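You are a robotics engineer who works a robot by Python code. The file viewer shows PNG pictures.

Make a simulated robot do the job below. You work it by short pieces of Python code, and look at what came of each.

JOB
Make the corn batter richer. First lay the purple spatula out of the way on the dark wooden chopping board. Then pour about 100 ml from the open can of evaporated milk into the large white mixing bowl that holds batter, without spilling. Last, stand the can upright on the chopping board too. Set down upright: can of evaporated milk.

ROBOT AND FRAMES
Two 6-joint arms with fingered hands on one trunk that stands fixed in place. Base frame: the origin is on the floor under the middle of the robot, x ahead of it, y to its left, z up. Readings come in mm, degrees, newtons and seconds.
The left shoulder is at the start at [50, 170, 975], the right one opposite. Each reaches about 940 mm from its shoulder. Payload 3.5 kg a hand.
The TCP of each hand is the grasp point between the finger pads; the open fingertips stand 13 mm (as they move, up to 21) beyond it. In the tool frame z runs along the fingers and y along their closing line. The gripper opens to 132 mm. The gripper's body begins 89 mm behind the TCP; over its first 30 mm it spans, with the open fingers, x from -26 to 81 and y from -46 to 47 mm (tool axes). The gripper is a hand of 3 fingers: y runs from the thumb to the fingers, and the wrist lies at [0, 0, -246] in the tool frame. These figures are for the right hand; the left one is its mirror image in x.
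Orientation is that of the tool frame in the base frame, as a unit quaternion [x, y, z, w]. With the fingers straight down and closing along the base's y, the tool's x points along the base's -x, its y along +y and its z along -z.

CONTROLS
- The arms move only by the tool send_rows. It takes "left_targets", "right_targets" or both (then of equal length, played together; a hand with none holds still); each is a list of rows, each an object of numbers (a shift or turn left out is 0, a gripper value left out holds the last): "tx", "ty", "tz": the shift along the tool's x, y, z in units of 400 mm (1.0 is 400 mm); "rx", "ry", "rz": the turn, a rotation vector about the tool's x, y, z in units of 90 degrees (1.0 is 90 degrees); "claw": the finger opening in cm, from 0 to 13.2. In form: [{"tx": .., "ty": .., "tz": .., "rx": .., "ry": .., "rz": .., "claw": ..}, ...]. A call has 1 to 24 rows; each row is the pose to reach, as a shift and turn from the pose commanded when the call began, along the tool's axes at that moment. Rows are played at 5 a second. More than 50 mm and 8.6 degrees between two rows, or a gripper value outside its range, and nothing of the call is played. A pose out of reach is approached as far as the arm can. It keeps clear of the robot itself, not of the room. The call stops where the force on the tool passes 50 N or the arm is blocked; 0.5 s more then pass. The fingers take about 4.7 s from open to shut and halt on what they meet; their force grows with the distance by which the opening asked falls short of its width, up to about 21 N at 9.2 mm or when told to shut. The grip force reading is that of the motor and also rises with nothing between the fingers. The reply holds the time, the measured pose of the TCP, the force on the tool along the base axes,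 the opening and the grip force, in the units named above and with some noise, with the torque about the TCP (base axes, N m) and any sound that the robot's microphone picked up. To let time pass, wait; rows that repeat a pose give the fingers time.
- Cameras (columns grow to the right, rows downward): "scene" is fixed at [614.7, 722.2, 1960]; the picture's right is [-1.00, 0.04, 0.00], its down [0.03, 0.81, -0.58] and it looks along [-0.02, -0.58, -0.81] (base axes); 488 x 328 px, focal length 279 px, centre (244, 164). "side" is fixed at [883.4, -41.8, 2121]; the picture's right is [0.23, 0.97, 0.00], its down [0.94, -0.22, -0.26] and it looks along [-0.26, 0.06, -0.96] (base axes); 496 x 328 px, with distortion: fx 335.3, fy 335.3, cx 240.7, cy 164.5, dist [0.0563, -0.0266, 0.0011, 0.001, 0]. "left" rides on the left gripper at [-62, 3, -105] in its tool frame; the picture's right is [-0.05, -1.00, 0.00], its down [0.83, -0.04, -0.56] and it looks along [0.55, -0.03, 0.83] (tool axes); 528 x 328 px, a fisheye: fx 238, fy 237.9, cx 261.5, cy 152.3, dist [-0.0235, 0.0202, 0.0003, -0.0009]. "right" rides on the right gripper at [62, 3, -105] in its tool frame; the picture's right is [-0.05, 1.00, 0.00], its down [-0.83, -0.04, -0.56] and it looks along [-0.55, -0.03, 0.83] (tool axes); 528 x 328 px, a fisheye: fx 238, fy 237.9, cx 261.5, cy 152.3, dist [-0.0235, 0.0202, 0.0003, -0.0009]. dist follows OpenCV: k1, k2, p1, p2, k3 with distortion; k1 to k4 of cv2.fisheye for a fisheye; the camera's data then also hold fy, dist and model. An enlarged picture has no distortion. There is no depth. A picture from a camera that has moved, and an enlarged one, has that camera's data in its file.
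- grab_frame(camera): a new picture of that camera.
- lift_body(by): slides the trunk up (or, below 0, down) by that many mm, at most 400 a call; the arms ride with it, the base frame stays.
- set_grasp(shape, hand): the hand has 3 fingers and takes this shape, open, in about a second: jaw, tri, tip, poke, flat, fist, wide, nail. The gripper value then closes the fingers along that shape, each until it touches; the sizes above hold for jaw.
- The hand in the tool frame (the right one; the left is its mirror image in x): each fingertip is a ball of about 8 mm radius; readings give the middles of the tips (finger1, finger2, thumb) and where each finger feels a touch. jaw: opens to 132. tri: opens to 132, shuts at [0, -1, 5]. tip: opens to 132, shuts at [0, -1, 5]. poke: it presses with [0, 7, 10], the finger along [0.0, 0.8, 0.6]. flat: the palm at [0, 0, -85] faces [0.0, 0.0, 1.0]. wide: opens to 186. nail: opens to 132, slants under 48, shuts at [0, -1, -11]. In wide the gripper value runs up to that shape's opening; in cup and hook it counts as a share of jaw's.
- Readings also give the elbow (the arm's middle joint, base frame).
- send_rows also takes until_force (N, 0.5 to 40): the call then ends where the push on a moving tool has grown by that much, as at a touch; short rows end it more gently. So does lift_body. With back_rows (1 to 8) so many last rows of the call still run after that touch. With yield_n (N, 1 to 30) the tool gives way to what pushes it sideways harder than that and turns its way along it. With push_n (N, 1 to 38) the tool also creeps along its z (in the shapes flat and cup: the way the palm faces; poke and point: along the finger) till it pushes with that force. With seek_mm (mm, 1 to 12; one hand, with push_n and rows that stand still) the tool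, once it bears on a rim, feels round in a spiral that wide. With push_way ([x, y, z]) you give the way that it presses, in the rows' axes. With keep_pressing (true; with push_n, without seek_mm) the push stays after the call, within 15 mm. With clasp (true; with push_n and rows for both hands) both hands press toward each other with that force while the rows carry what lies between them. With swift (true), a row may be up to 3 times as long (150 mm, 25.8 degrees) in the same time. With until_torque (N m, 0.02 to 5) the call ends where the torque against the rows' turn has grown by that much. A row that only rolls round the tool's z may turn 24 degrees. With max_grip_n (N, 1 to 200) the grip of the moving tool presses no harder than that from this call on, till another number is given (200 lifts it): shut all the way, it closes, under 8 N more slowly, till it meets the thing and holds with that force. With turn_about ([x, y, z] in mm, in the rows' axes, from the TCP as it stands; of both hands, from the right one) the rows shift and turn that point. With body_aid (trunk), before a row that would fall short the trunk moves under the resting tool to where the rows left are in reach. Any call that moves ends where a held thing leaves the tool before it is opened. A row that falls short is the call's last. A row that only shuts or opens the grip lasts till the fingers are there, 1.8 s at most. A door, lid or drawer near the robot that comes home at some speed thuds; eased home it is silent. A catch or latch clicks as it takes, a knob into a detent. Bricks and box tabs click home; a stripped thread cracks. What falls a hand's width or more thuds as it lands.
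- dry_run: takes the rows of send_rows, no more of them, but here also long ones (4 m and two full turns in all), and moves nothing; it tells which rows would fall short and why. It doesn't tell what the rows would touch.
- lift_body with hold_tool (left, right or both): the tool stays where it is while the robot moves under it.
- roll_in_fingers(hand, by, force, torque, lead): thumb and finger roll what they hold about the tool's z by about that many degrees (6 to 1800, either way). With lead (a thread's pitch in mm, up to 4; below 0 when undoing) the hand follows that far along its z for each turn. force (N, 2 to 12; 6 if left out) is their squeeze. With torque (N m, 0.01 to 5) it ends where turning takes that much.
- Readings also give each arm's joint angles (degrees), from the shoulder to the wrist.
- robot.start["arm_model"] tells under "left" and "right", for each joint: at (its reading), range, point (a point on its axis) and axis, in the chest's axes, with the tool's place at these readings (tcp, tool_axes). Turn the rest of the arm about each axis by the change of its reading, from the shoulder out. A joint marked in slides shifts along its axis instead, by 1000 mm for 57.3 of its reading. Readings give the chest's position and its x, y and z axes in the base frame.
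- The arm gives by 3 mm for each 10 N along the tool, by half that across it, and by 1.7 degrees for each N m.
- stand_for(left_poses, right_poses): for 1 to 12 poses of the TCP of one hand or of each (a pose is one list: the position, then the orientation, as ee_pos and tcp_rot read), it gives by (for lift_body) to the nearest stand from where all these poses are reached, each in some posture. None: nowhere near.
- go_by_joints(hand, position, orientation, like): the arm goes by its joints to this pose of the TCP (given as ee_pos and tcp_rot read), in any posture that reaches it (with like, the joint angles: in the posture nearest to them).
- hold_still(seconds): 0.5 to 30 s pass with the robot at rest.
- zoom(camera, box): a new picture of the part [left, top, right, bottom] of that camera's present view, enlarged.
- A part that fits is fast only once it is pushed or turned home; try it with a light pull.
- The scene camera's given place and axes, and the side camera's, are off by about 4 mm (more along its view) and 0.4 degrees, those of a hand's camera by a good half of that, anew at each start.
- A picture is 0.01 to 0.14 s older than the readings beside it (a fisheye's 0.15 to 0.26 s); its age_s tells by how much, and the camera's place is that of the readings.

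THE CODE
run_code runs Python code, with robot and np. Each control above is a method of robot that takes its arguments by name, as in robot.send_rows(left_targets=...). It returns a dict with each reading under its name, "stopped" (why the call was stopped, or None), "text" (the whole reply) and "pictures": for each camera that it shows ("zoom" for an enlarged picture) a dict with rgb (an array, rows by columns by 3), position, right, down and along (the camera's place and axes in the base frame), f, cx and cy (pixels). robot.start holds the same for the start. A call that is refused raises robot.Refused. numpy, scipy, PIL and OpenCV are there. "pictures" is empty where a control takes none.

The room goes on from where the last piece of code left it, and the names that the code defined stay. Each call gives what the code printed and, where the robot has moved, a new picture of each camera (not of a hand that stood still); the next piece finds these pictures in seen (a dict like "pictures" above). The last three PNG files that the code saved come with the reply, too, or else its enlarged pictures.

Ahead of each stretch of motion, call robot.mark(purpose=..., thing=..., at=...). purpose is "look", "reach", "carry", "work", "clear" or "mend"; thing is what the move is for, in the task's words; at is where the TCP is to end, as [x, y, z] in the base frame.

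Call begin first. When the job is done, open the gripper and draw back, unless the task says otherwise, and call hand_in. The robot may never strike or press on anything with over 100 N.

Request:
begin()

```text
The code runs in /workdir/runs/start0.
t: 0.0
left_ee_pos: [405.7, 538.0, 892.4]
left_tcp_rot: [0.0, 1.0, 0.0, 0.0]
left_ft_force: [0.2, 0.0, 0.5]
left_torque: [0.0, -0.04, 0.03]
left_finger_gap: 131.9
left_finger_force: 0.1
left_shape: jaw
left_fingertips: [[-12.0, 73.7, 4.4], [11.5, 73.7, 4.7], [1.0, -75.5, 3.6]]
left_joint angles: [45.8, 107.9, 0.0, 6.7, 0.0, -107.9, 44.1]
left_elbow: [340.7, 468.8, 1106.6]
right_ee_pos: [428.5, -73.0, 893.0]
right_tcp_rot: [0.001, 1.0, -0.001, 0.0]
right_ft_force: [-0.6, -1.3, 0.3]
right_torque: [0.03, 0.0, 0.0]
right_finger_gap: 132.0
right_finger_force: 0.1
right_shape: jaw
right_fingertips: [[11.9, 74.1, 4.8], [-12.1, 73.7, 5.1], [0.4, -75.8, 4.0]]
right_joint angles: [-14.3, 113.0, 0.0, 0.2, 0.0, -113.0, -75.7]
right_elbow: [337.1, -95.9, 1101.7]
trunk travel left (down, up): [-460.0, 250.0]
chest position: [0.1, 1.3, 973.9]
chest axes: [[1.0, 0.0, 0.0001], [0.0, 1.0, -0.0005], [-0.0001, 0.0005, 1.0]]
at 0 s; pictures: scene, right, left, side
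```

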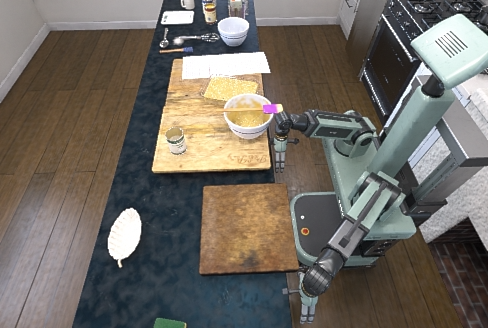

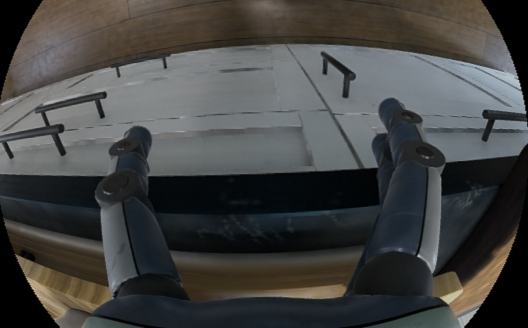

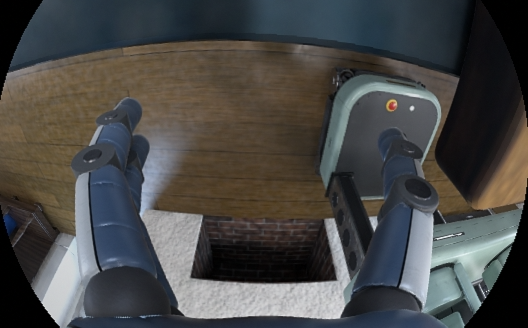

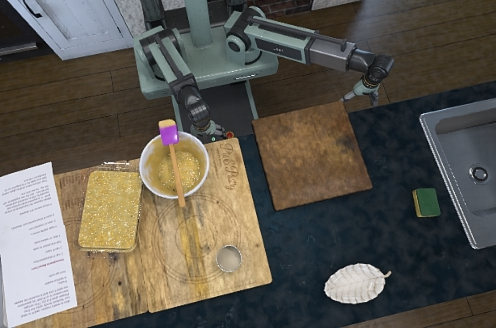

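```python
from PIL import Image
import json
print(robot.start.keys())
print(json.dumps(robot.start['arm_model']))
def zz(cam,box,name):
    r=robot.zoom(camera=cam,box=box)
    p=r['pictures']['zoom']
    Image.fromarray(p['rgb']).save(name+'.png')
    print({k:v for k,v in p.items() if k!='rgb'},p['rgb'].shape)
    return p
Z={}
Z['s1']=zz('scene',[150,70,300,170],'s1')
Z['d1']=zz('side',[115,110,255,210],'d1')
Z['d2']=zz('side',[195,230,265,285],'d2')
```

```text
dict_keys(['stopped', 'text', 't', 'left_ee_pos', 'left_tcp_rot', 'left_ft_force', 'left_torque', 'left_finger_gap', 'left_finger_force', 'left_shape', 'left_fingertips', 'left_joint angles', 'left_elbow', 'right_ee_pos', 'right_tcp_rot', 'right_ft_force', 'right_torque', 'right_finger_gap', 'right_finger_force', 'right_shape', 'right_fingertips', 'right_joint angles', 'right_elbow', 'trunk travel left (down, up)', 'chest position', 'chest axes', 'pictures', 'arm_model'])
{"left": {"at": [45.83, 107.9, 0.01, 6.72, -0.02, -107.88, 44.14], "range": [[-107.0, 107.0], [38.0, 138.0], [0.0, 0.0], [0.0, 16.0], [-164.0, 164.0], [-115.0, 115.0], [-172.0, 172.0]], "point": [[50.1, 169.6, -129.2], [50.1, 169.5, 0.8], [249.1, 374.2, 93.1], [340.1, 467.9, 135.3], [340.1, 467.9, 135.3], [406.4, 536.1, 166.1], [406.4, 536.2, 101.1]], "axis": [[0.0001, -0.0005, 1.0], [0.7172, -0.6968, -0.0005], [0.0, 0.0, 0.0], [0.6632, 0.6824, 0.3076], [-0.6632, -0.6824, -0.3076], [0.7173, -0.6967, -0.0009], [0.0002, -0.0011, 1.0]], "slides": [false, false, false, true, false, false, false], "tcp": [406.4, 536.4, -80.3], "tool_axes": [[-1.0, 0.0005, 0.0002], [0.0005, 1.0, 0.0011], [-0.0002, 0.0011, -1.0]]}, "right": {"at": [-14.32, 113.01, 0.0, 0.23, 0.0, -113.01, -75.67], "range": [[-107.0, 107.0], [38.0, 138.0], [0.0, 0.0], [0.0, 16.0], [-164.0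, 164.0], [-115.0, 115.0], [-172.0, 172.0]], "point": [[50.1, -170.4, -129.4], [50.1, -170.5, 0.6], [317.7, -102.3, 117.9], [339.1, -96.8, 127.3], [339.1, -96.8, 127.3], [428.3, -74.1, 166.3], [428.3, -74.0, 101.3]], "axis": [[-0.0001, 0.0005, -1.0], [0.2474, -0.9689, -0.0005], [0.0, 0.0, 0.0], [0.8919, 0.2275, 0.3909], [0.8919, 0.2275, 0.3909], [0.2474, -0.9689, -0.0005], [-0.0001, 0.0005, -1.0]], "slides": [false, false, false, true, false, false, false], "tcp": [428.3, -73.9, -80.0], "tool_axes": [[-1.0, 0.0001, 0.0001], [0.0001, 1.0, 0.0005], [-0.0001, 0.0005, -1.0]]}}
{'position': array([ 614.7,  722.2, 1960. ]), 'right': array([-0.9991,  0.0415,  0.    ]), 'down': array([ 0.0338,  0.8141, -0.5798]), 'along': array([-0.0241, -0.5793, -0.8148]), 'f': 908.1, 'cx': 305.8, 'cy': 307.1, 'age_s': 0.032} (328, 488, 3)
{'position': array([ 883.4,  -41.8, 2121. ]), 'right': array([0.2262, 0.9741, 0.    ]), 'down': array([ 0.9393, -0.2181, -0.2648]), 'along': array([-0.258 ,  0.0599, -0.9643]), 'f': 1088.9, 'cx': 427.5, 'cy': 176.7, 'age_s': 0.038} (324, 496, 3)
{'position': array([ 883.4,  -41.8, 2121. ]), 'right': array([0.2262, 0.9741, 0.    ]), 'down': array([ 0.9393, -0.2181, -0.2648]), 'along': array([-0.258 ,  0.0599, -0.9643]), 'f': 2003.6, 'cx': 311.8, 'cy': -390.2, 'age_s': 0.038} (324, 496, 3)
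at 0 s; pictures: s1.png, d1.png, d2.png
```

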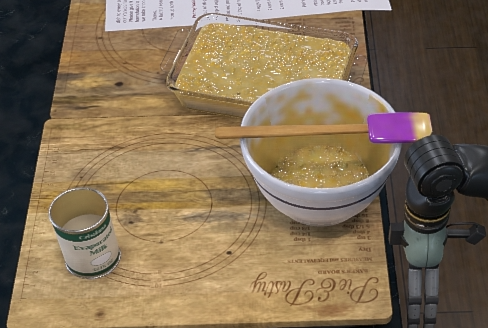

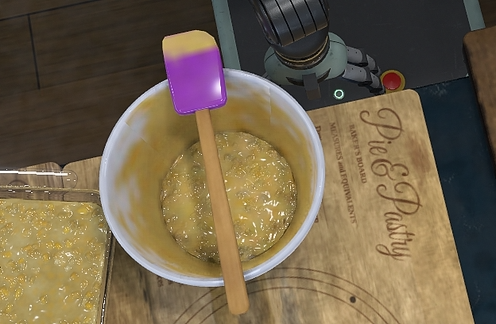

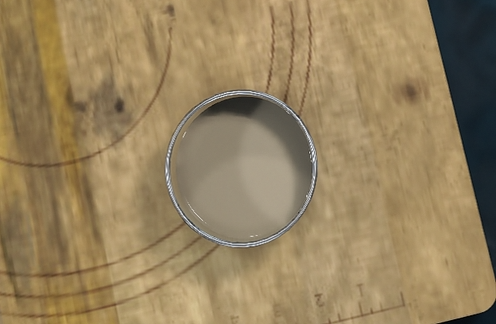

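```python
import cv2
def zz(cam,box,name,up=2):
    r=robot.zoom(camera=cam,box=box)
    p=r['pictures']['zoom']
    im=Image.fromarray(p['rgb']); im=im.resize((im.width*up,im.height*up),Image.BICUBIC); im.save(name+'.png')
    print(name,{k:v for k,v in p.items() if k in('f','cx','cy')},p['rgb'].shape)
    Z[name]=p
    return p
zz('scene',[152,122,200,158],'s2')
zz('scene',[215,88,295,142],'s3')
zz('scene',[170,175,330,283],'s4');
```

```text
s2 {'f': 2543.2, 'cx': 863.6, 'cy': 382.7} (328, 488, 3)
s3 {'f': 1695.4, 'cx': 177.2, 'cy': 461.6} (328, 488, 3)
s4 {'f': 847.7, 'cx': 225.8, 'cy': -33.4} (328, 488, 3)
at 0 s; pictures: s2.png, s3.png, s4.png
```

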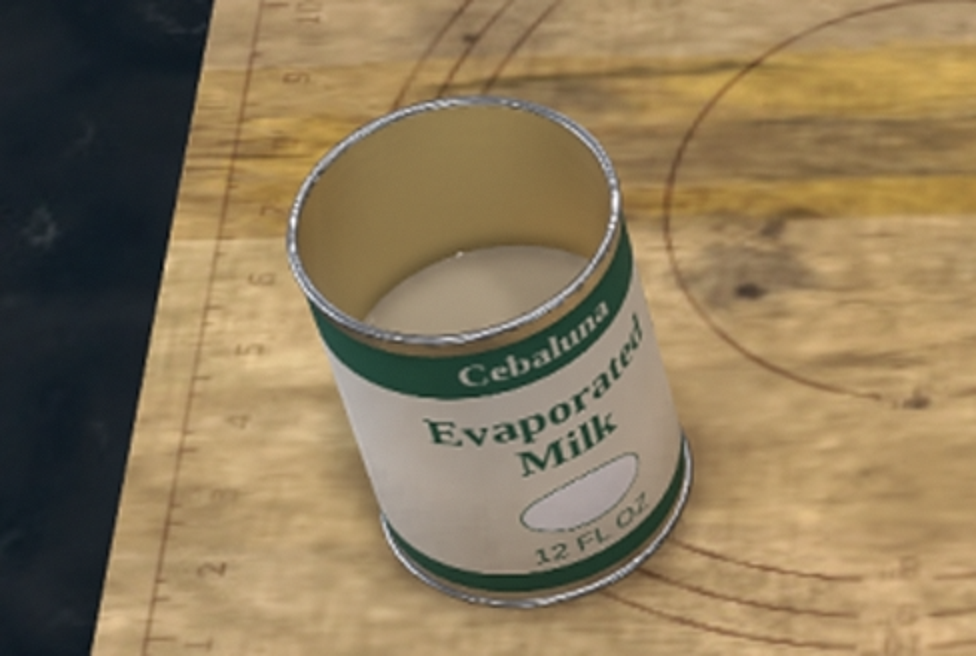

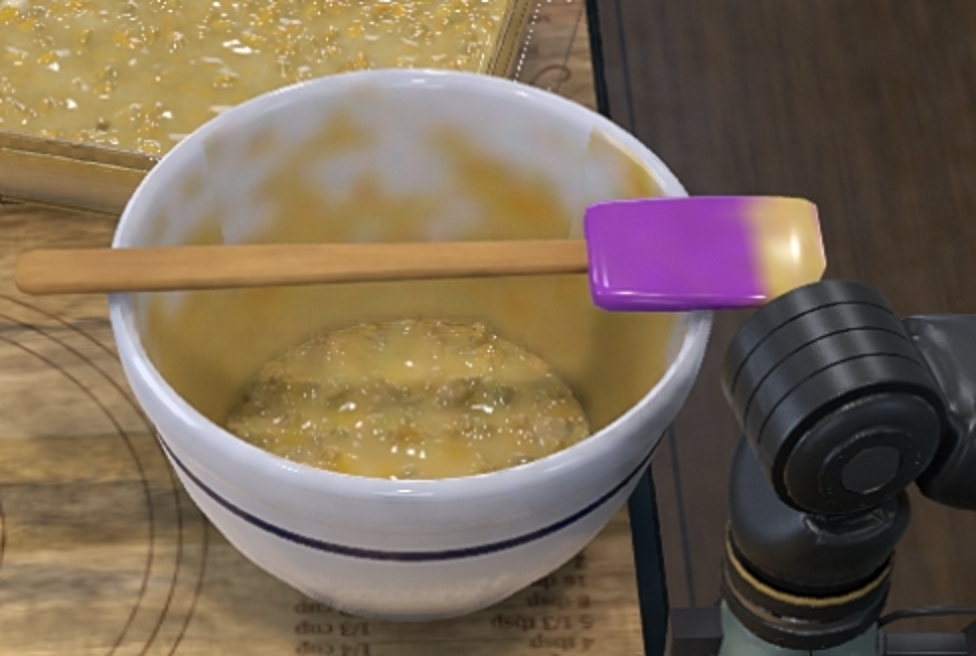

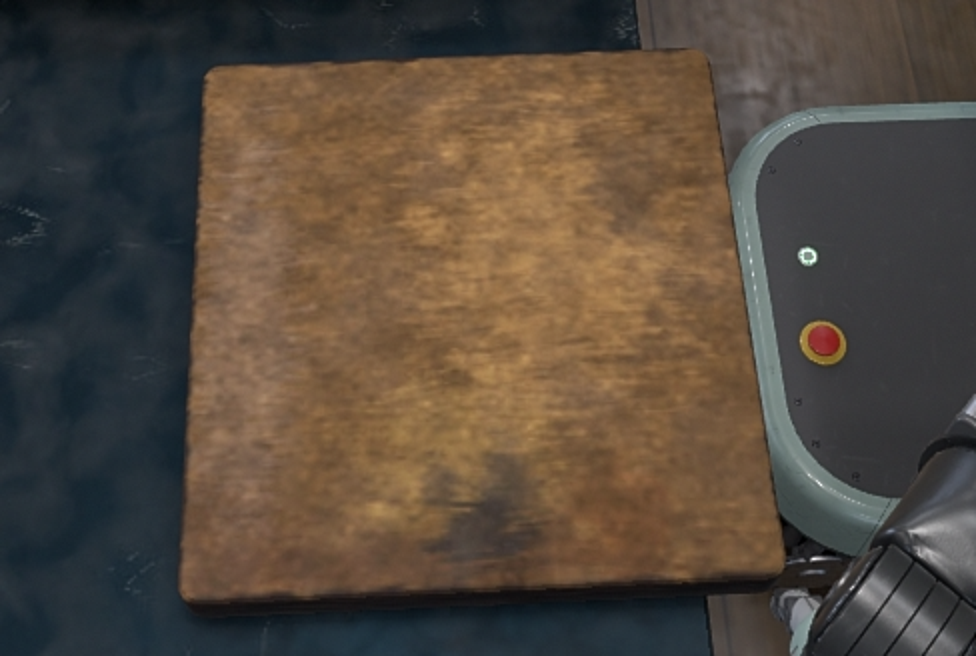

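```python
zz('side',[220,90,410,215],'d3')
zz('side',[115,110,255,210],'d1')
zz('side',[60,110,390,328],'d4');
```

```text
d3 {'f': 871.4, 'cx': 57.8, 'cy': 193.2} (324, 496, 3)
d1 {'f': 1088.9, 'cx': 427.5, 'cy': 176.7} (324, 496, 3)
d4 {'f': 503.9, 'cx': 271.1, 'cy': 81.7} (324, 496, 3)
at 0 s; pictures: d3.png, d1.png, d4.png
```

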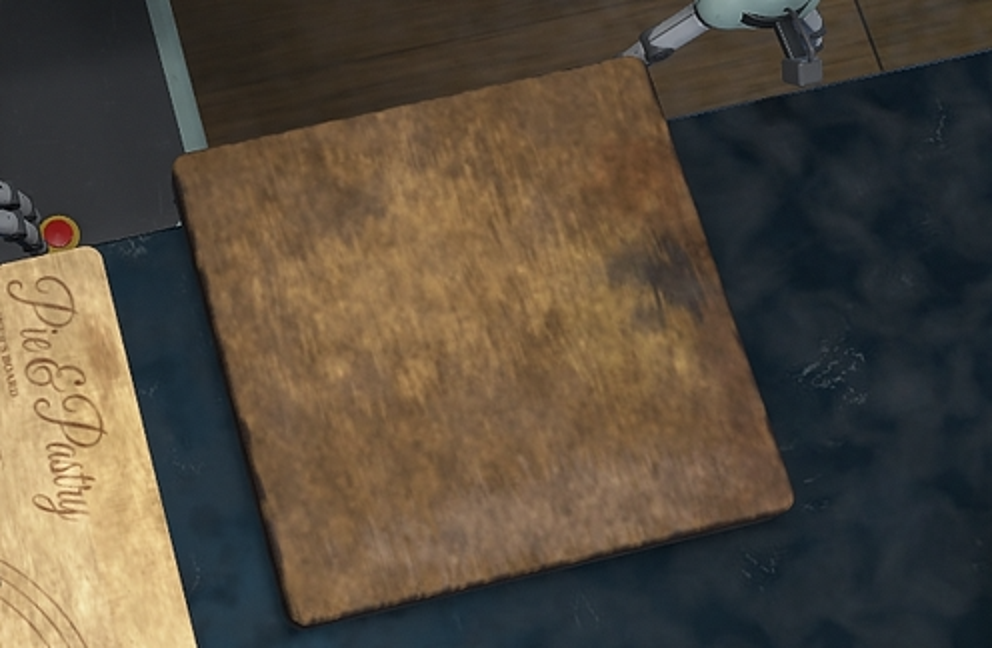

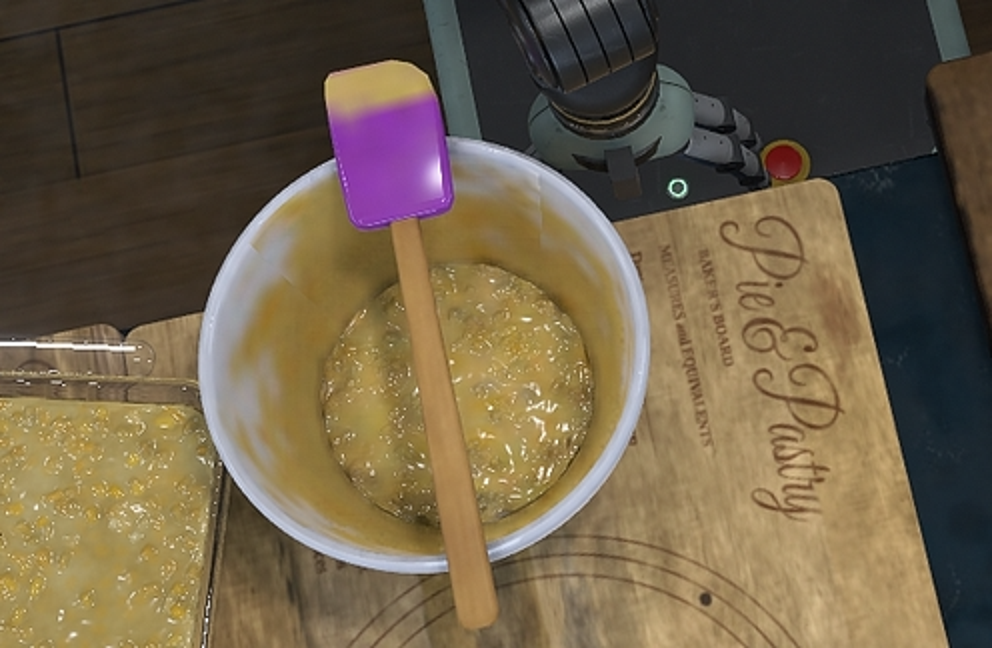

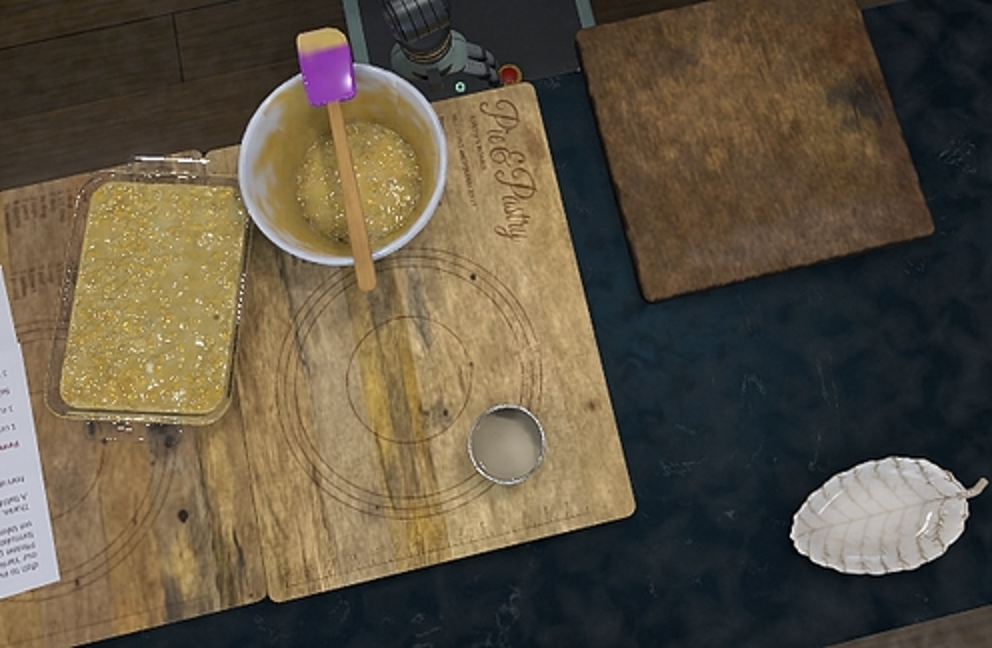

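```python
from scipy.optimize import least_squares
from scipy.spatial.transform import Rotation as Rot, Slerp
np.set_printoptions(precision=1,suppress=True,linewidth=160)
def ray(p,u,v,up=2):
    u/=up; v/=up
    d=np.array(p['along'])+np.array(p['right'])*(u-p['cx'])/p['f']+np.array(p['down'])*(v-p['cy'])/p['f']
    return np.array(p['position'],float),d/np.linalg.norm(d)
def tri(*rays):
    A=np.zeros((3,3));b=np.zeros(3)
    for o,d in rays:
        M=np.eye(3)-np.outer(d,d);A+=M;b+=M@o
    x=np.linalg.solve(A,b)
    return x,[round(float(np.linalg.norm(np.cross(x-o,d))),1) for o,d in rays]
def onz(r,z):
    o,d=r; return o+d*(z-o[2])/d[2]
def proj(p,X,up=2):
    X=np.atleast_2d(X)-p['position']
    z=X@p['along']
    return np.c_[p['cx']+p['f']*(X@p['right'])/z,p['cy']+p['f']*(X@p['down'])/z]*up
for n,a,b in [('board -x-y',(706,52),(177,159)),('board -x+y',(781,571),(643,59)),('board +x+y',(183,598),(791,504)),('board +x-y',(208,70),(296,621))]:
    print(n,tri(ray(Z['s4'],*a),ray(Z['d3'],*b)))
for n,a,b in [('handle end',(16,271),(479,627)),('neck',(586,254),(405,222)),('blade tip',(822,238),(376,62)),('blade c1',(588,207),(356,227)),('blade c2',(597,303),(451,209))]:
    print(n,tri(ray(Z['s3'],*a),ray(Z['d1'],*b)))
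def fitcirc(obs,x0):
    def res(x):
        return [np.linalg.norm(onz(r,x[2])[:2]-x[:2])-x[3] for r in obs]
    s=least_squares(res,x0); return s.x,s.fun
obs=[ray(Z['s3'],*q) for q in [(400,69),(250,98),(150,172),(108,290),(560,94),(660,160),(712,318)]]+[ray(Z['d1'],*q) for q in [(199,360),(650,350),(420,574),(480,140),(260,205),(590,205),(585,510),(270,520)]]
print('bowl',fitcirc(obs,[580,-200,1050,110]))
obs=[ray(Z['s2'],*q) for q in [(480,97),(287,240),(622,200),(430,345),(340,146),(580,122),(570,295),(320,311)]]+[ray(Z['d2'],*q,up=1) for q in [(164.5,169),(318.5,169),(241,90),(241,248)]]
print('can top',fitcirc(obs,[880,-80,1020,38]))
```

```text
board -x-y (array([412.7, 112.7, 948.9]), [0.9, 0.9])
board -x+y (array([414.8, 463.8, 952. ]), [0.7, 0.7])
board +x+y (array([756.7, 463.1, 948.7]), [1.1, 1.1])
board +x-y (array([757.4, 112.4, 949.2]), [0.7, 0.7])
handle end (array([ 699.7, -180.7, 1101.6]), [0.7, 0.7])
neck (array([ 494.3, -179.8, 1102.5]), [0.9, 0.9])
blade tip (array([ 409.6, -178.6, 1108. ]), [1.0, 1.0])
blade c1 (array([ 491.6, -203.7, 1103. ]), [0.9, 0.9])
blade c2 (array([ 492.1, -156.6, 1100.6]), [0.8, 0.8])
bowl (array([ 557.4, -183.5, 1092.7,  111.2]), array([-0.2,  0.3, -1.4, -2. ,  1.8,  0.8,  0.1, -1.8,  0.1,  1. , -0.5,  1.4, -2.8,  4.2, -1.1]))
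can top (array([ 877.8,  -77.8, 1071. ,   38.5]), array([-0.1, -0.6,  0.6, -0.4, -1.1,  1.3, -0.3, -0.2, -0.4,  1.2, -1.3,  1.2]))
at 0 s; pictures: none, as the robot has not moved
```

```python
zz('scene',[140,70,290,180],'s5')
for n,a,b in [('pastry +x+y',None,None)]: pass
def overlay(name,curves,out,up=2,p=None):
    p=p or Z[name]
    im=cv2.resize(np.array(p['rgb']),None,fx=up,fy=up,interpolation=cv2.INTER_CUBIC)
    for c,col in curves:
        for u,v in proj(p,c,up):
            if abs(u)<5000 and abs(v)<5000: cv2.circle(im,(int(round(u)),int(round(v))),1,col,-1)
    Image.fromarray(im).save(out+'.png')
def circ(x,y,z,r,n=60):
    t=np.linspace(0,2*np.pi,n,endpoint=False); return np.c_[x+r*np.cos(t),y+r*np.sin(t),np.full(n,z)]
def fitz(obs,x,y,r,z0):
    s=least_squares(lambda z:[np.linalg.norm(onz(o,z[0])[:2]-[x,y])-r for o in obs],[z0]);return s.x,s.fun
print('bottom',fitz([ray(Z['s2'],*q) for q in [(520,608),(430,585),(620,577),(680,510),(390,542)]],877.8,-77.8,38.5,960))
print('milk',fitz([ray(Z['s2'],*q) for q in [(365,318),(400,282),(460,252),(520,245),(585,259)]],877.8,-77.8,36.5,1020))
overlay('s2',[(circ(877.8,-77.8,1071,38.5),(255,0,0)),(circ(877.8,-77.8,960,38.5),(0,0,255)),(circ(877.8,-77.8,1020,36.5),(0,255,0))],'o1')
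zz('side',[208,242,250,274],'d5');
```

```text
s5 {'f': 832.3, 'cx': 330.5, 'cy': 280.3} (328, 488, 3)
bottom (array([972.7]), array([ 0.4, -0.5,  0.1, -0.1, -1. ]))
milk (array([1020.1]), array([-0.6, -0.1,  0.4,  0.1, -0. ]))
d5 {'f': 3441.2, 'cx': 367.5, 'cy': -792.3} (324, 496, 3)
at 0 s; pictures: s5.png, o1.png, d5.png
```

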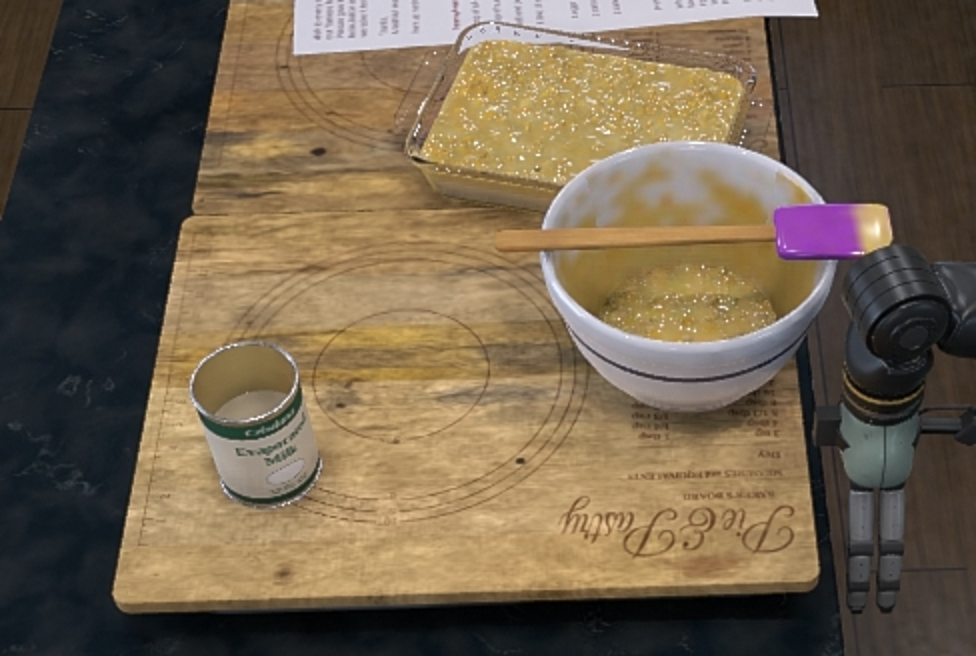

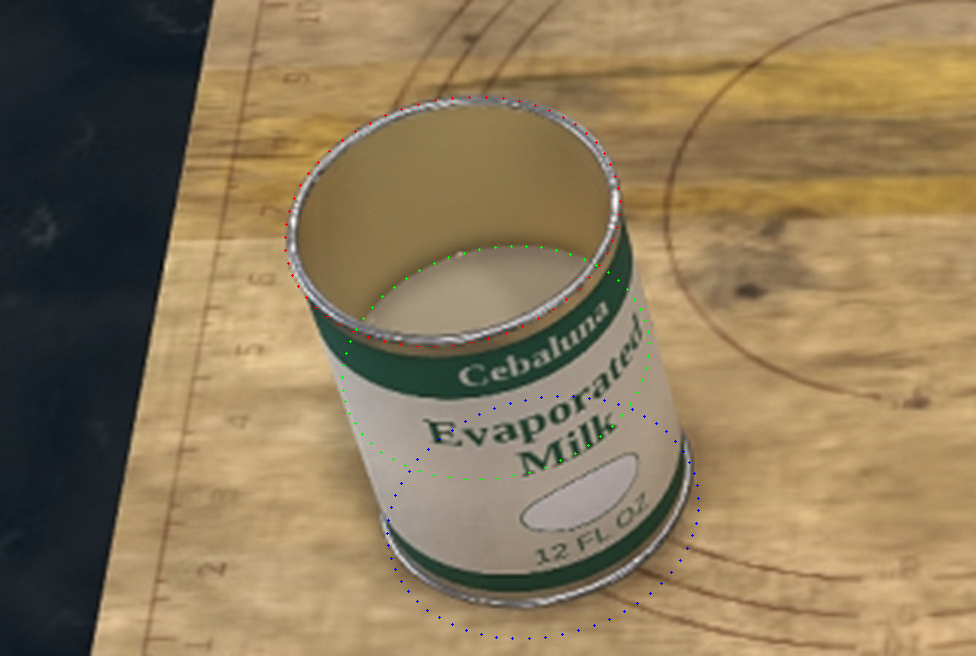

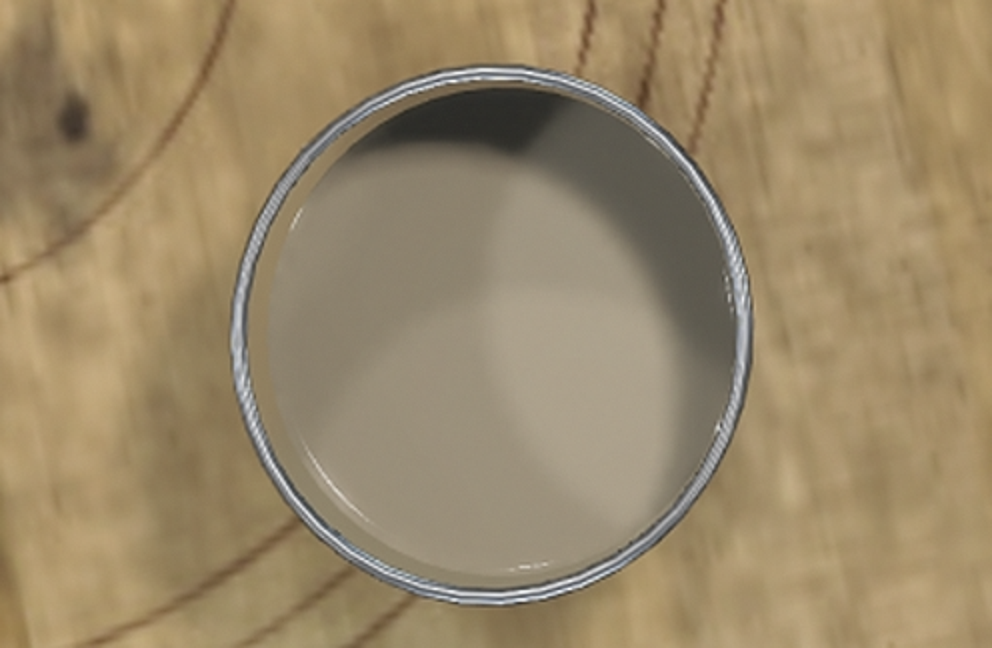

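```python
for n,a,b in [('p++',(114,597),(634,512)),('p-+',(817,578),(531,84)),('knot',(520,460),(473,276)),('knot2',(340,405),(446,412)),('knot3',(283,572),(591,406))]:
    print(n,tri(ray(Z['s5'],*a),ray(Z['d4'],*b)))
zz('scene',[265,262,355,328],'s6')
zz('side',[325,50,415,115],'d6')
zz('side',[165,90,255,150],'d7');
```

```text
p++ (array([978.1,  37.5, 974.8]), [0.3, 0.3])
p-+ (array([474.1,  38.8, 969.7]), [1.1, 1.1])
knot (array([688.7, -78. , 972.8]), [0.1, 0.1])
knot2 (array([ 829.7, -138.8,  972.7]), [0.3, 0.3])
knot3 (array([859.8,  19.1, 972.6]), [0.3, 0.3])
s6 {'f': 1387.2, 'cx': -84.0, 'cy': -487.0} (328, 488, 3)
d6 {'f': 1682.1, 'cx': -392.1, 'cy': 569.4} (324, 496, 3)
d7 {'f': 1815.3, 'cx': 413.5, 'cy': 402.6} (324, 496, 3)
at 0 s; pictures: s6.png, d6.png, d7.png
```

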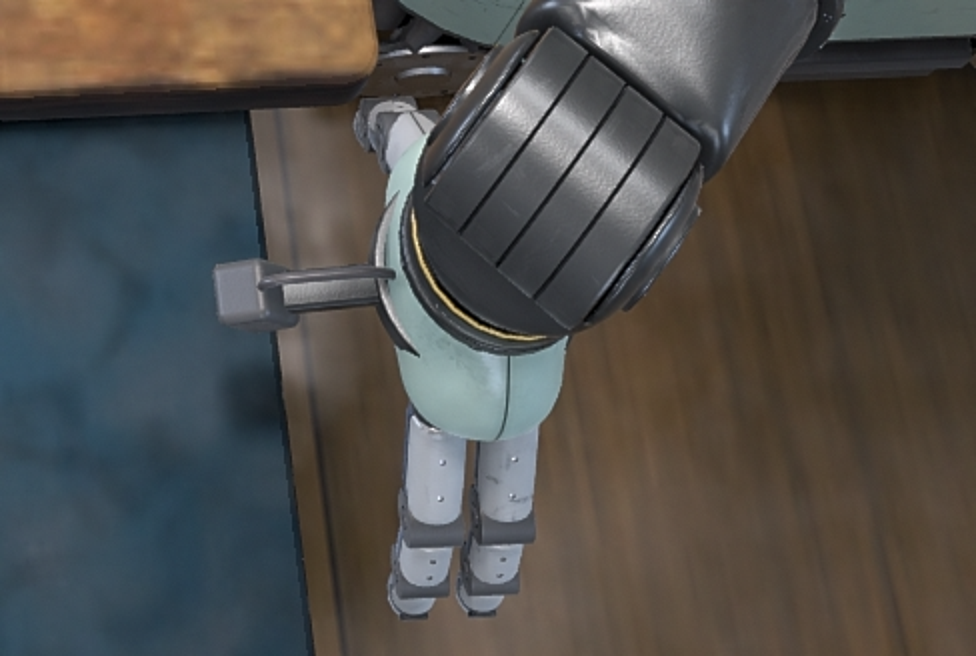

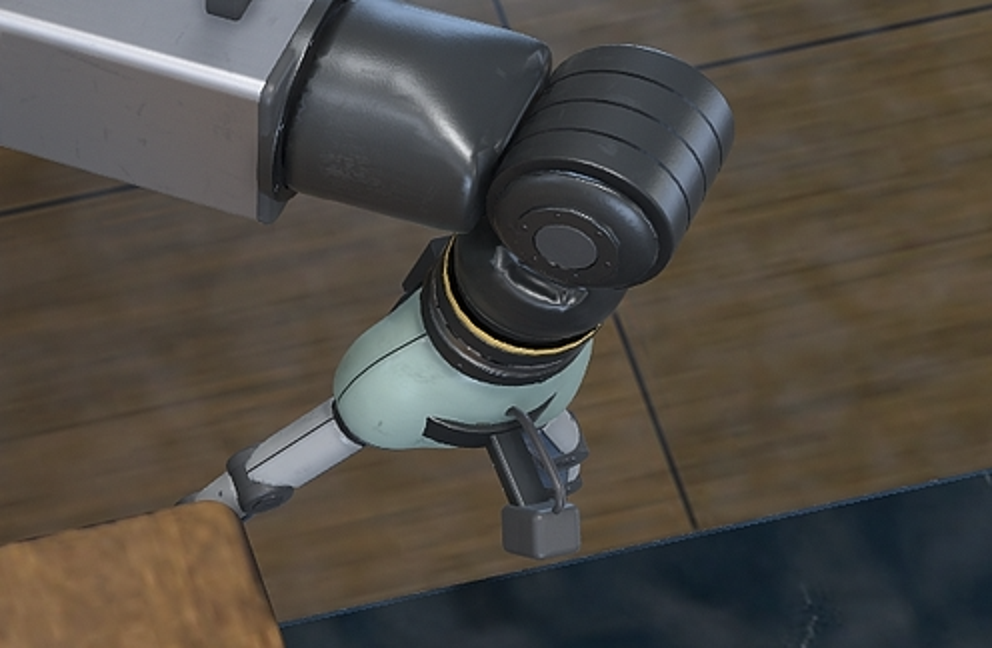

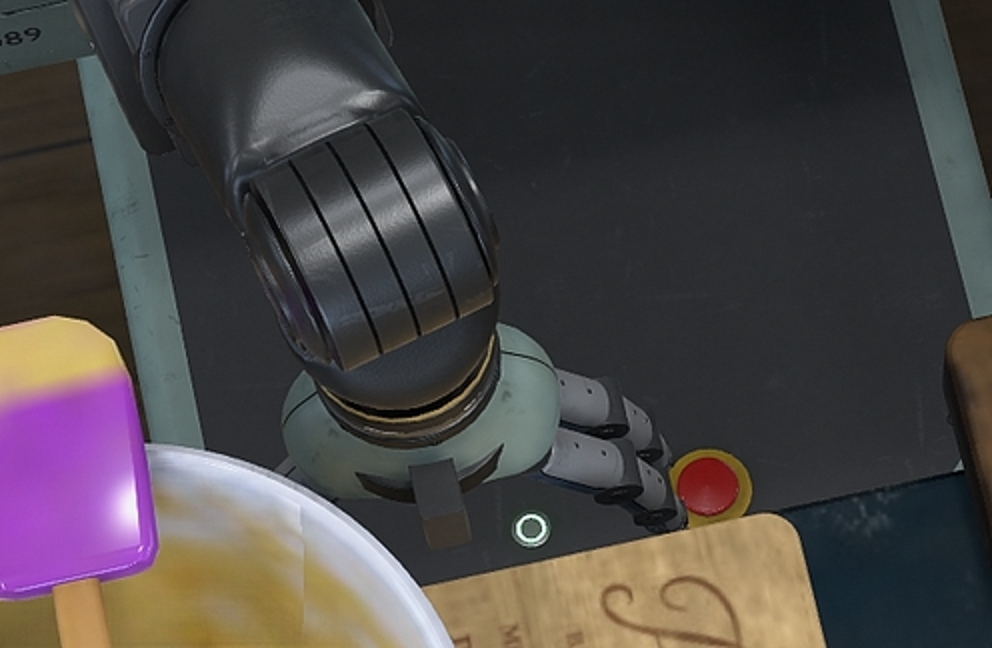

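```python
S=dict(robot.start)
def upd(r):
    S.update({k:v for k,v in r.items() if k!='pictures'}); return r
def cur(h): return np.array(S[h+'_ee_pos'],float),Rot.from_quat(S[h+'_tcp_rot'])
def mkrows(h,poses,claws=None,base=None):
    p0,R0=base or cur(h); rows=[]
    for i,(p,R) in enumerate(poses):
        t=R0.inv().apply(np.array(p,float)-p0)/400; w=(R0.inv()*R).as_rotvec(degrees=True)/90
        d=dict(zip(['tx','ty','tz','rx','ry','rz'],map(float,list(t)+list(w))))
        if claws is not None:
            c=claws if np.isscalar(claws) else claws[i]
            if c is not None: d['claw']=float(c)
        rows.append(d)
    return rows
def show(r,hs=('left','right')):
    print('t',r['t'],'stopped',r['stopped'],'chest',r.get('chest position'))
    for h in hs:
        print({k:v for k,v in r.items() if k.startswith(h)})
    ex={k:v for k,v in r.items() if not k.startswith(('left','right','chest','trunk')) and k not in('t','stopped','text','pictures')}
    if ex: print(ex)
def ease(n): 
    t=np.arange(1,n+1)/n; return (1-np.cos(np.pi*t))/2
def line(a,b,n):
    sl=Slerp([0,1],Rot.concatenate([a[1],b[1]]))
    return [(np.array(a[0])+(np.array(b[0],float)-a[0])*s,sl(s)) for s in ease(n)]
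DOWN=Rot.from_quat([0,1,0,0])
robot.mark(purpose='reach',thing='purple spatula',at=[530,-180,1108])
L=mkrows('left',line(cur('left'),([392,560,897],DOWN),5))
R_=mkrows('right',line(cur('right'),([428,-52,896],DOWN),5),4.5)
print(robot.dry_run(left_targets=L,right_targets=R_)['text'])
r=upd(robot.send_rows(left_targets=L,right_targets=R_)); print(r['text'])
```

```text
every row is in reach
left fingertips at the last pose, as now bent (base frame): [[405.0, 633.0, 893.0], [381.0, 633.0, 893.0], [393.0, 484.0, 894.0]]
right fingertips at the last pose, as now bent (base frame): [[416.0, 22.0, 892.0], [440.0, 22.0, 892.0], [428.0, -127.0, 893.0]]
t: 2.4
left_ee_pos: [391.7, 558.3, 897.6]
left_tcp_rot: [0.0, 1.0, 0.0, 0.0]
left_ft_force: [-0.1, -0.2, -0.3]
left_torque: [0.03, -0.02, -0.02]
left_finger_gap: 131.9
left_finger_force: 0.0
left_shape: jaw
left_fingertips: [[-12.0, 73.7, 4.4], [11.5, 73.7, 4.7], [1.0, -75.5, 3.6]]
left_joint angles: [48.7, 108.3, 0.0, 7.1, 0.0, -108.2, 41.3]
left_elbow: [328.6, 490.6, 1112.5]
right_ee_pos: [427.0, -53.3, 896.9]
right_tcp_rot: [0.001, 1.0, -0.001, 0.0]
right_ft_force: [0.5, -0.3, -0.7]
right_torque: [0.01, -0.03, -0.03]
right_finger_gap: 44.7
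right_finger_force: 0.0
right_shape: jaw
right_fingertips: [[11.5, 30.4, 5.1], [-11.8, 30.2, 4.8], [-0.1, -30.6, 3.6]]
right_joint angles: [-17.1, 113.2, 0.0, 0.5, 0.0, -113.2, -72.9]
right_elbow: [338.3, -79.4, 1104.3]
left joints allow a turn about the tool's z of: [210.0, -130.0]
right joints allow a turn about the tool's z of: [240.0, -100.0]
trunk travel left (down, up): [-460.0, 250.0]
chest position: [-0.0, 1.4, 973.9]
chest axes: [[1.0, 0.0, 0.0002], [0.0, 1.0, -0.0006], [-0.0002, 0.0006, 1.0]]
at 2 s; pictures: scene, right, left, side
```

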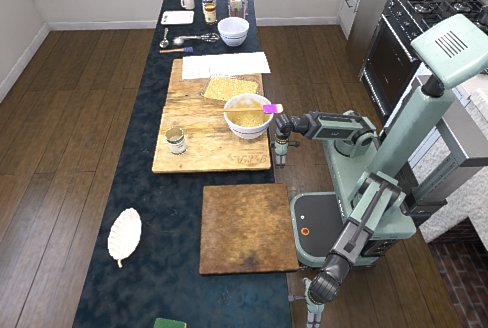

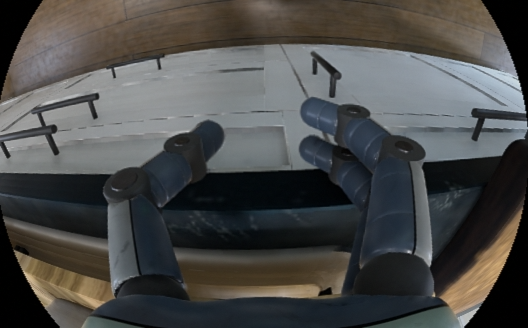

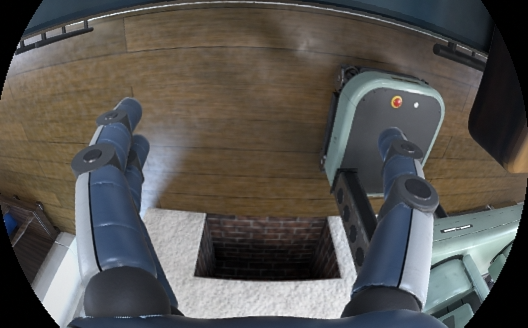

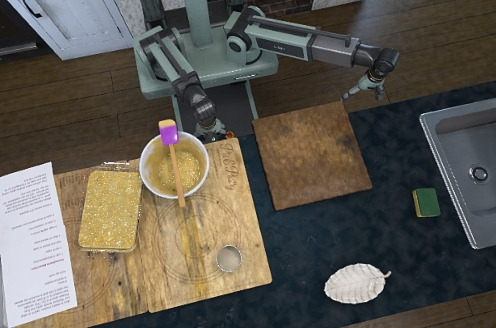

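```python
r=upd(robot.lift_body(by=248)); show(r)
if not r['stopped']:
    rows=mkrows('right',line(cur('right'),([528,-180,1142],DOWN),7),4.5)
    d=robot.dry_run(right_targets=rows)['text']; print(d)
    if d.startswith('every row'):
        r=upd(robot.send_rows(right_targets=rows)); show(r,['right'])
zz('right',[150,50,380,220],'r1')
zz('scene',[215,88,295,142],'s7')
zz('side',[115,110,255,210],'d8');
```

```text
t 6.1 stopped None chest [-1.3, 0.8, 1219.7]
{'left_ee_pos': [390.9, 558.0, 1145.7], 'left_tcp_rot': [0.0, 1.0, 0.0, 0.0], 'left_ft_force': [0.6, 0.3, 0.6], 'left_torque': [0.01, 0.0, -0.02], 'left_finger_gap': 131.9, 'left_finger_force': 0.1, 'left_shape': 'jaw', 'left_fingertips': [[-12.0, 73.7, 4.4], [11.5, 73.7, 4.7], [1.0, -75.5, 3.6]], 'left_joint angles': [48.7, 108.4, 0.0, 7.2, 0.0, -108.4, 41.3], 'left_elbow': [327.4, 488.6, 1360.6]}
{'right_ee_pos': [426.4, -53.1, 1145.0], 'right_tcp_rot': [0.001, 1.0, -0.001, 0.0], 'right_ft_force': [-0.2, -0.3, 0.8], 'right_torque': [-0.01, 0.0, 0.03], 'right_finger_gap': 44.9, 'right_finger_force': 0.1, 'right_shape': 'jaw', 'right_fingertips': [[12.0, 31.6, 5.4], [-12.4, 30.6, 5.2], [-0.1, -30.6, 3.6]], 'right_joint angles': [-17.1, 113.4, 0.0, 0.6, 0.0, -113.4, -72.9], 'right_elbow': [339.8, -81.9, 1352.0]}
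every row is in reach
right fingertips at the last pose, as now bent (base frame): [[517.0, -149.0, 1137.0], [541.0, -149.0, 1137.0], [530.0, -211.0, 1137.0]]
t 8.0 stopped None chest [-1.1, 0.6, 1219.7]
{'right_ee_pos': [530.8, -180.6, 1140.6], 'right_tcp_rot': [0.001, 1.0, -0.001, -0.001], 'right_ft_force': [-0.1, -0.6, -0.6], 'right_torque': [0.0, 0.02, -0.01], 'right_finger_gap': 45.3, 'right_finger_force': 0.1, 'right_shape': 'jaw', 'right_fingertips': [[12.0, 31.6, 5.4], [-12.4, 30.6, 5.2], [-0.1, -30.6, 3.6]], 'right_joint angles': [1.3, 109.1, 0.0, 5.1, 0.0, -109.2, -91.3], 'right_elbow': [435.9, -181.1, 1355.4], "right joints allow a turn about the tool's z of": [260.0, -80.0]}
r1 {'f': 464.0, 'cx': 254.2, 'cy': 307.1} (528, 528, 3)
s7 {'f': 1695.4, 'cx': 177.2, 'cy': 461.6} (328, 488, 3)
d8 {'f': 1088.9, 'cx': 427.5, 'cy': 176.7} (324, 496, 3)
at 8 s; pictures: scene, right, left, side, r1.png, s7.png, d8.png
```

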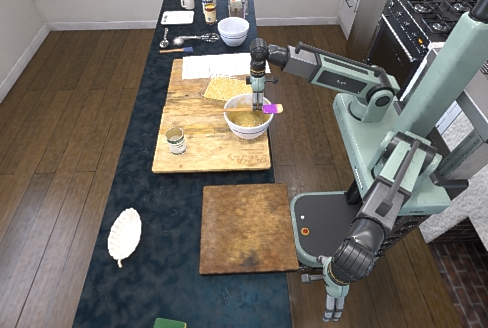

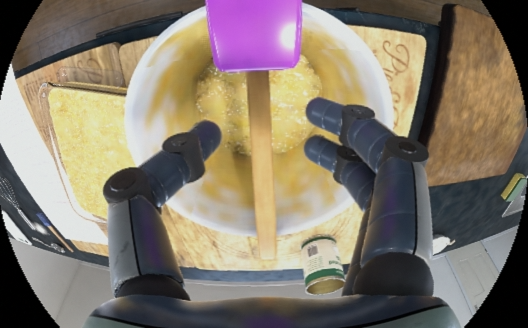

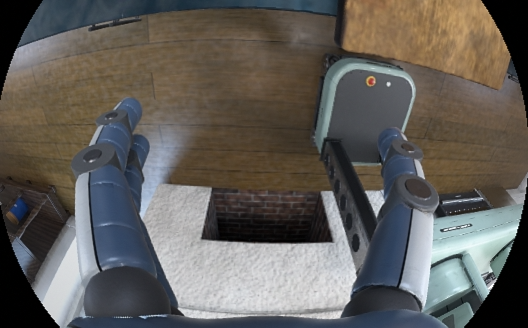

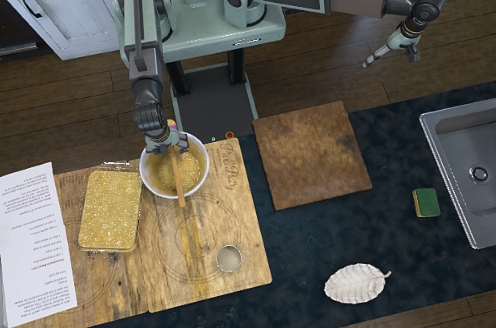

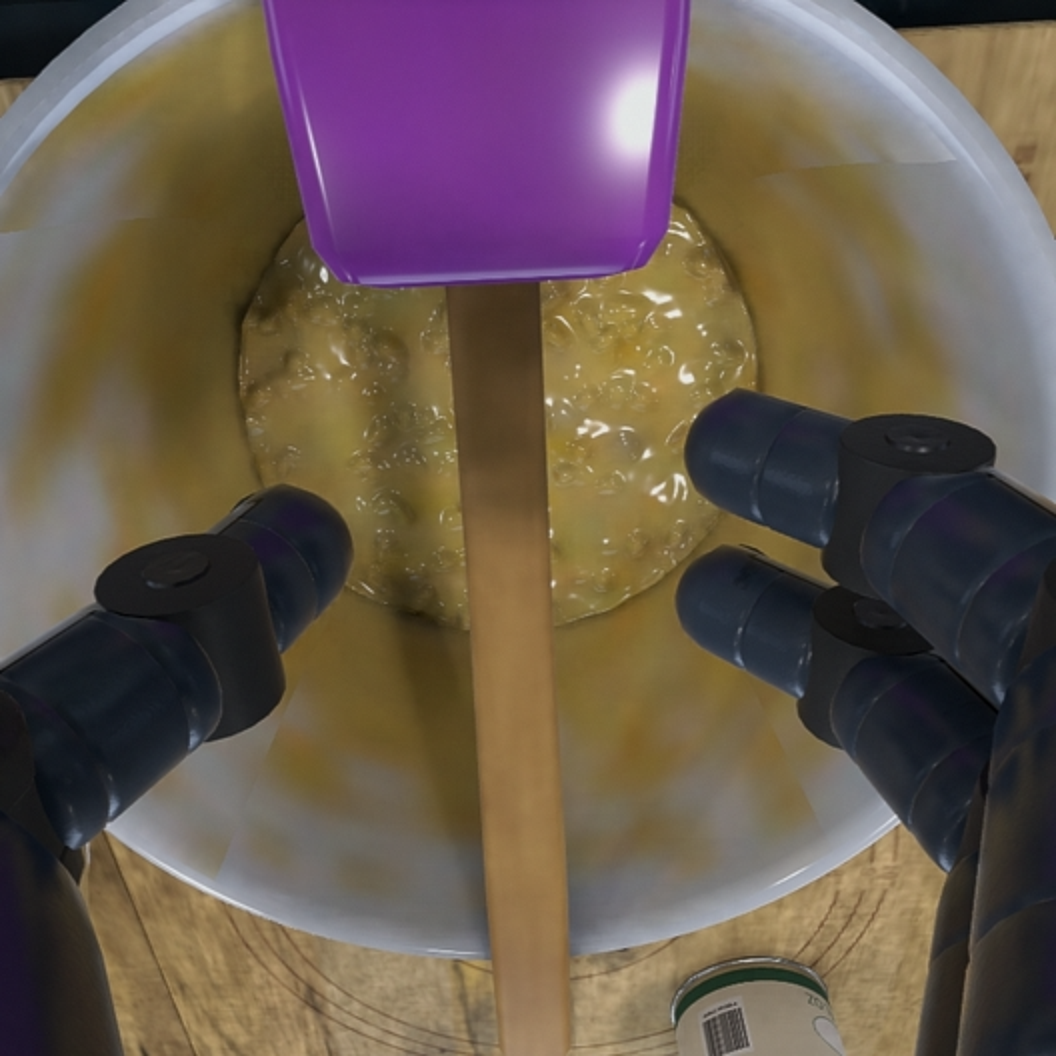

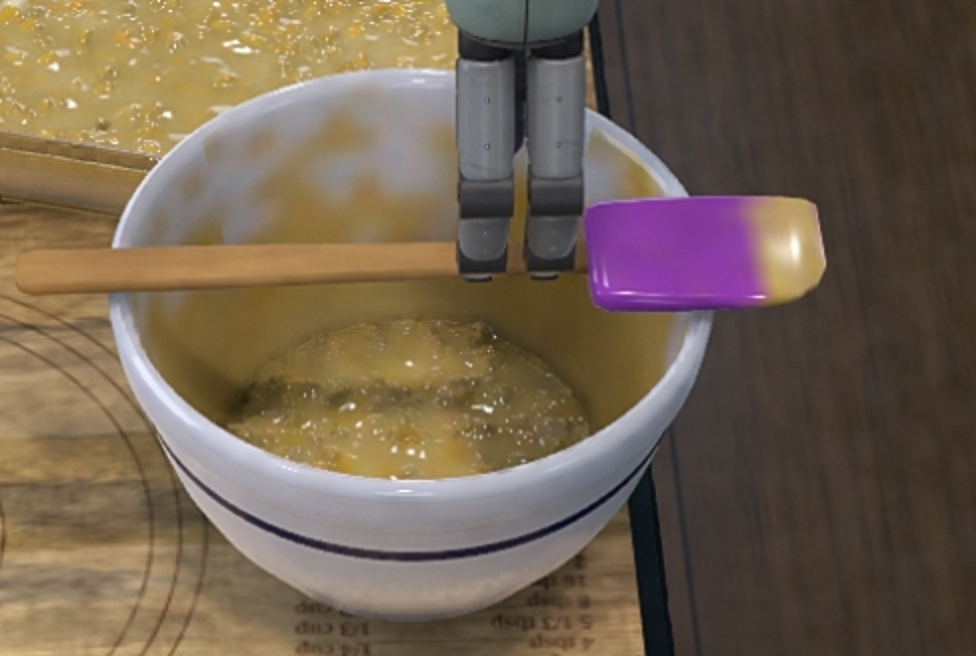

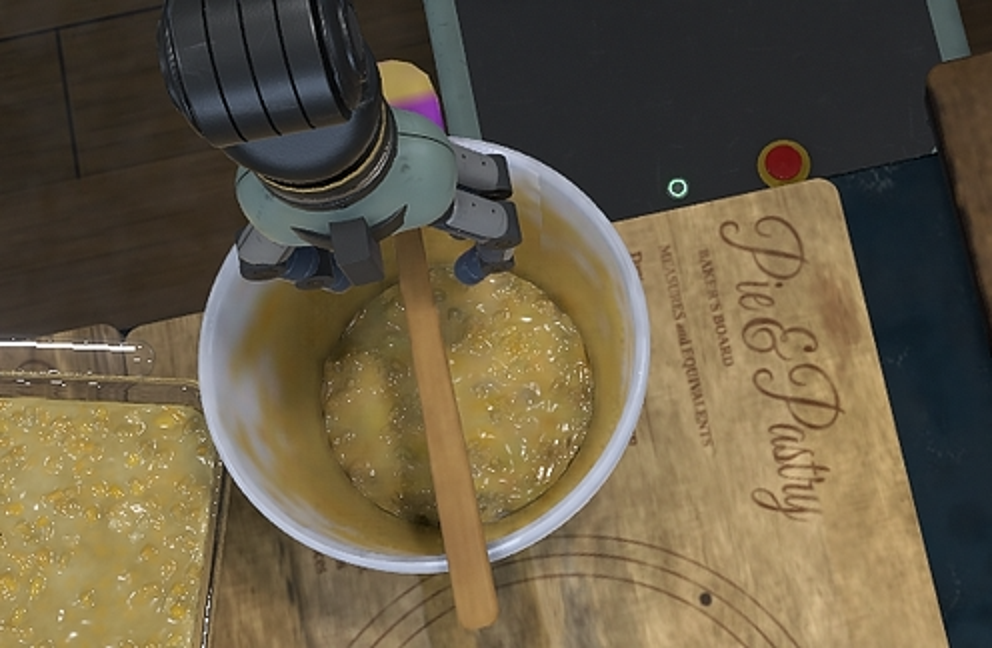

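```python
p,R=cur('right'); tips=p+R.apply(np.array(S['right_fingertips']))
print(tips)
for n in ['s7','d8','r1']: print(n,proj(Z[n],tips))
def ball(c,r,p):
    d=c-p['position'];d/=np.linalg.norm(d);a=np.cross(d,[0,1,.3]);a/=np.linalg.norm(a);b=np.cross(d,a)
    t=np.linspace(0,6.283,24);return c+r*(np.outer(np.cos(t),a)+np.outer(np.sin(t),b))
zz('scene',[240,92,282,120],'s8'); zz('side',[148,135,202,170],'d9')
for n in ['s8','d9','r1']:
    overlay(n,[(ball(t,8,Z[n]),(255,0,0)) for t in tips]+[(np.linspace([494.3,-179.8,1102.5],[699.7,-180.7,1101.6],42),(0,255,0)),(circ(557.4,-183.5,1092.7,111.2,120),(0,0,255))],'o'+n)
print(tri(ray(Z['r1'],493,284),ray(Z['s7'],586,254)))
print(tri(ray(Z['r1'],493,284),ray(Z['d1'],405,222)))
print(onz(ray(Z['r1'],458,450),1104),onz(ray(Z['r1'],546,450),1104))
print(onz(ray(Z['r1'],310,240),1103),onz(ray(Z['r1'],669,225),1103))
```

```text
[[ 518.9 -149.  1135.2]
 [ 543.3 -150.  1135.3]
 [ 530.8 -211.2 1137.1]]
s7 [[525.8 249.6]
 [455.6 249.2]
 [480.3 125.1]]
d8 [[463.  231.8]
 [470.1 279.8]
 [337.3 282.2]]
r1 [[752.3 467.6]
 [728.9 626.5]
 [282.6 576.9]]
s8 {'f': 3243.2, 'cx': 46.5, 'cy': 837.9} (328, 488, 3)
d9 {'f': 3096.4, 'cx': 853.0, 'cy': 273.1} (324, 496, 3)
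(array([ 497.7, -180. , 1105.3]), [4.4, 4.4])
(array([ 499.6, -179.7, 1113.4]), [1.6, 1.6])
[ 528.  -188.8 1104. ] [ 528.8 -174.6 1104. ]
[ 495.  -207.5 1103. ] [ 495.6 -156.  1103. ]
at 8 s; pictures: os8.png, od9.png, or1.png
```

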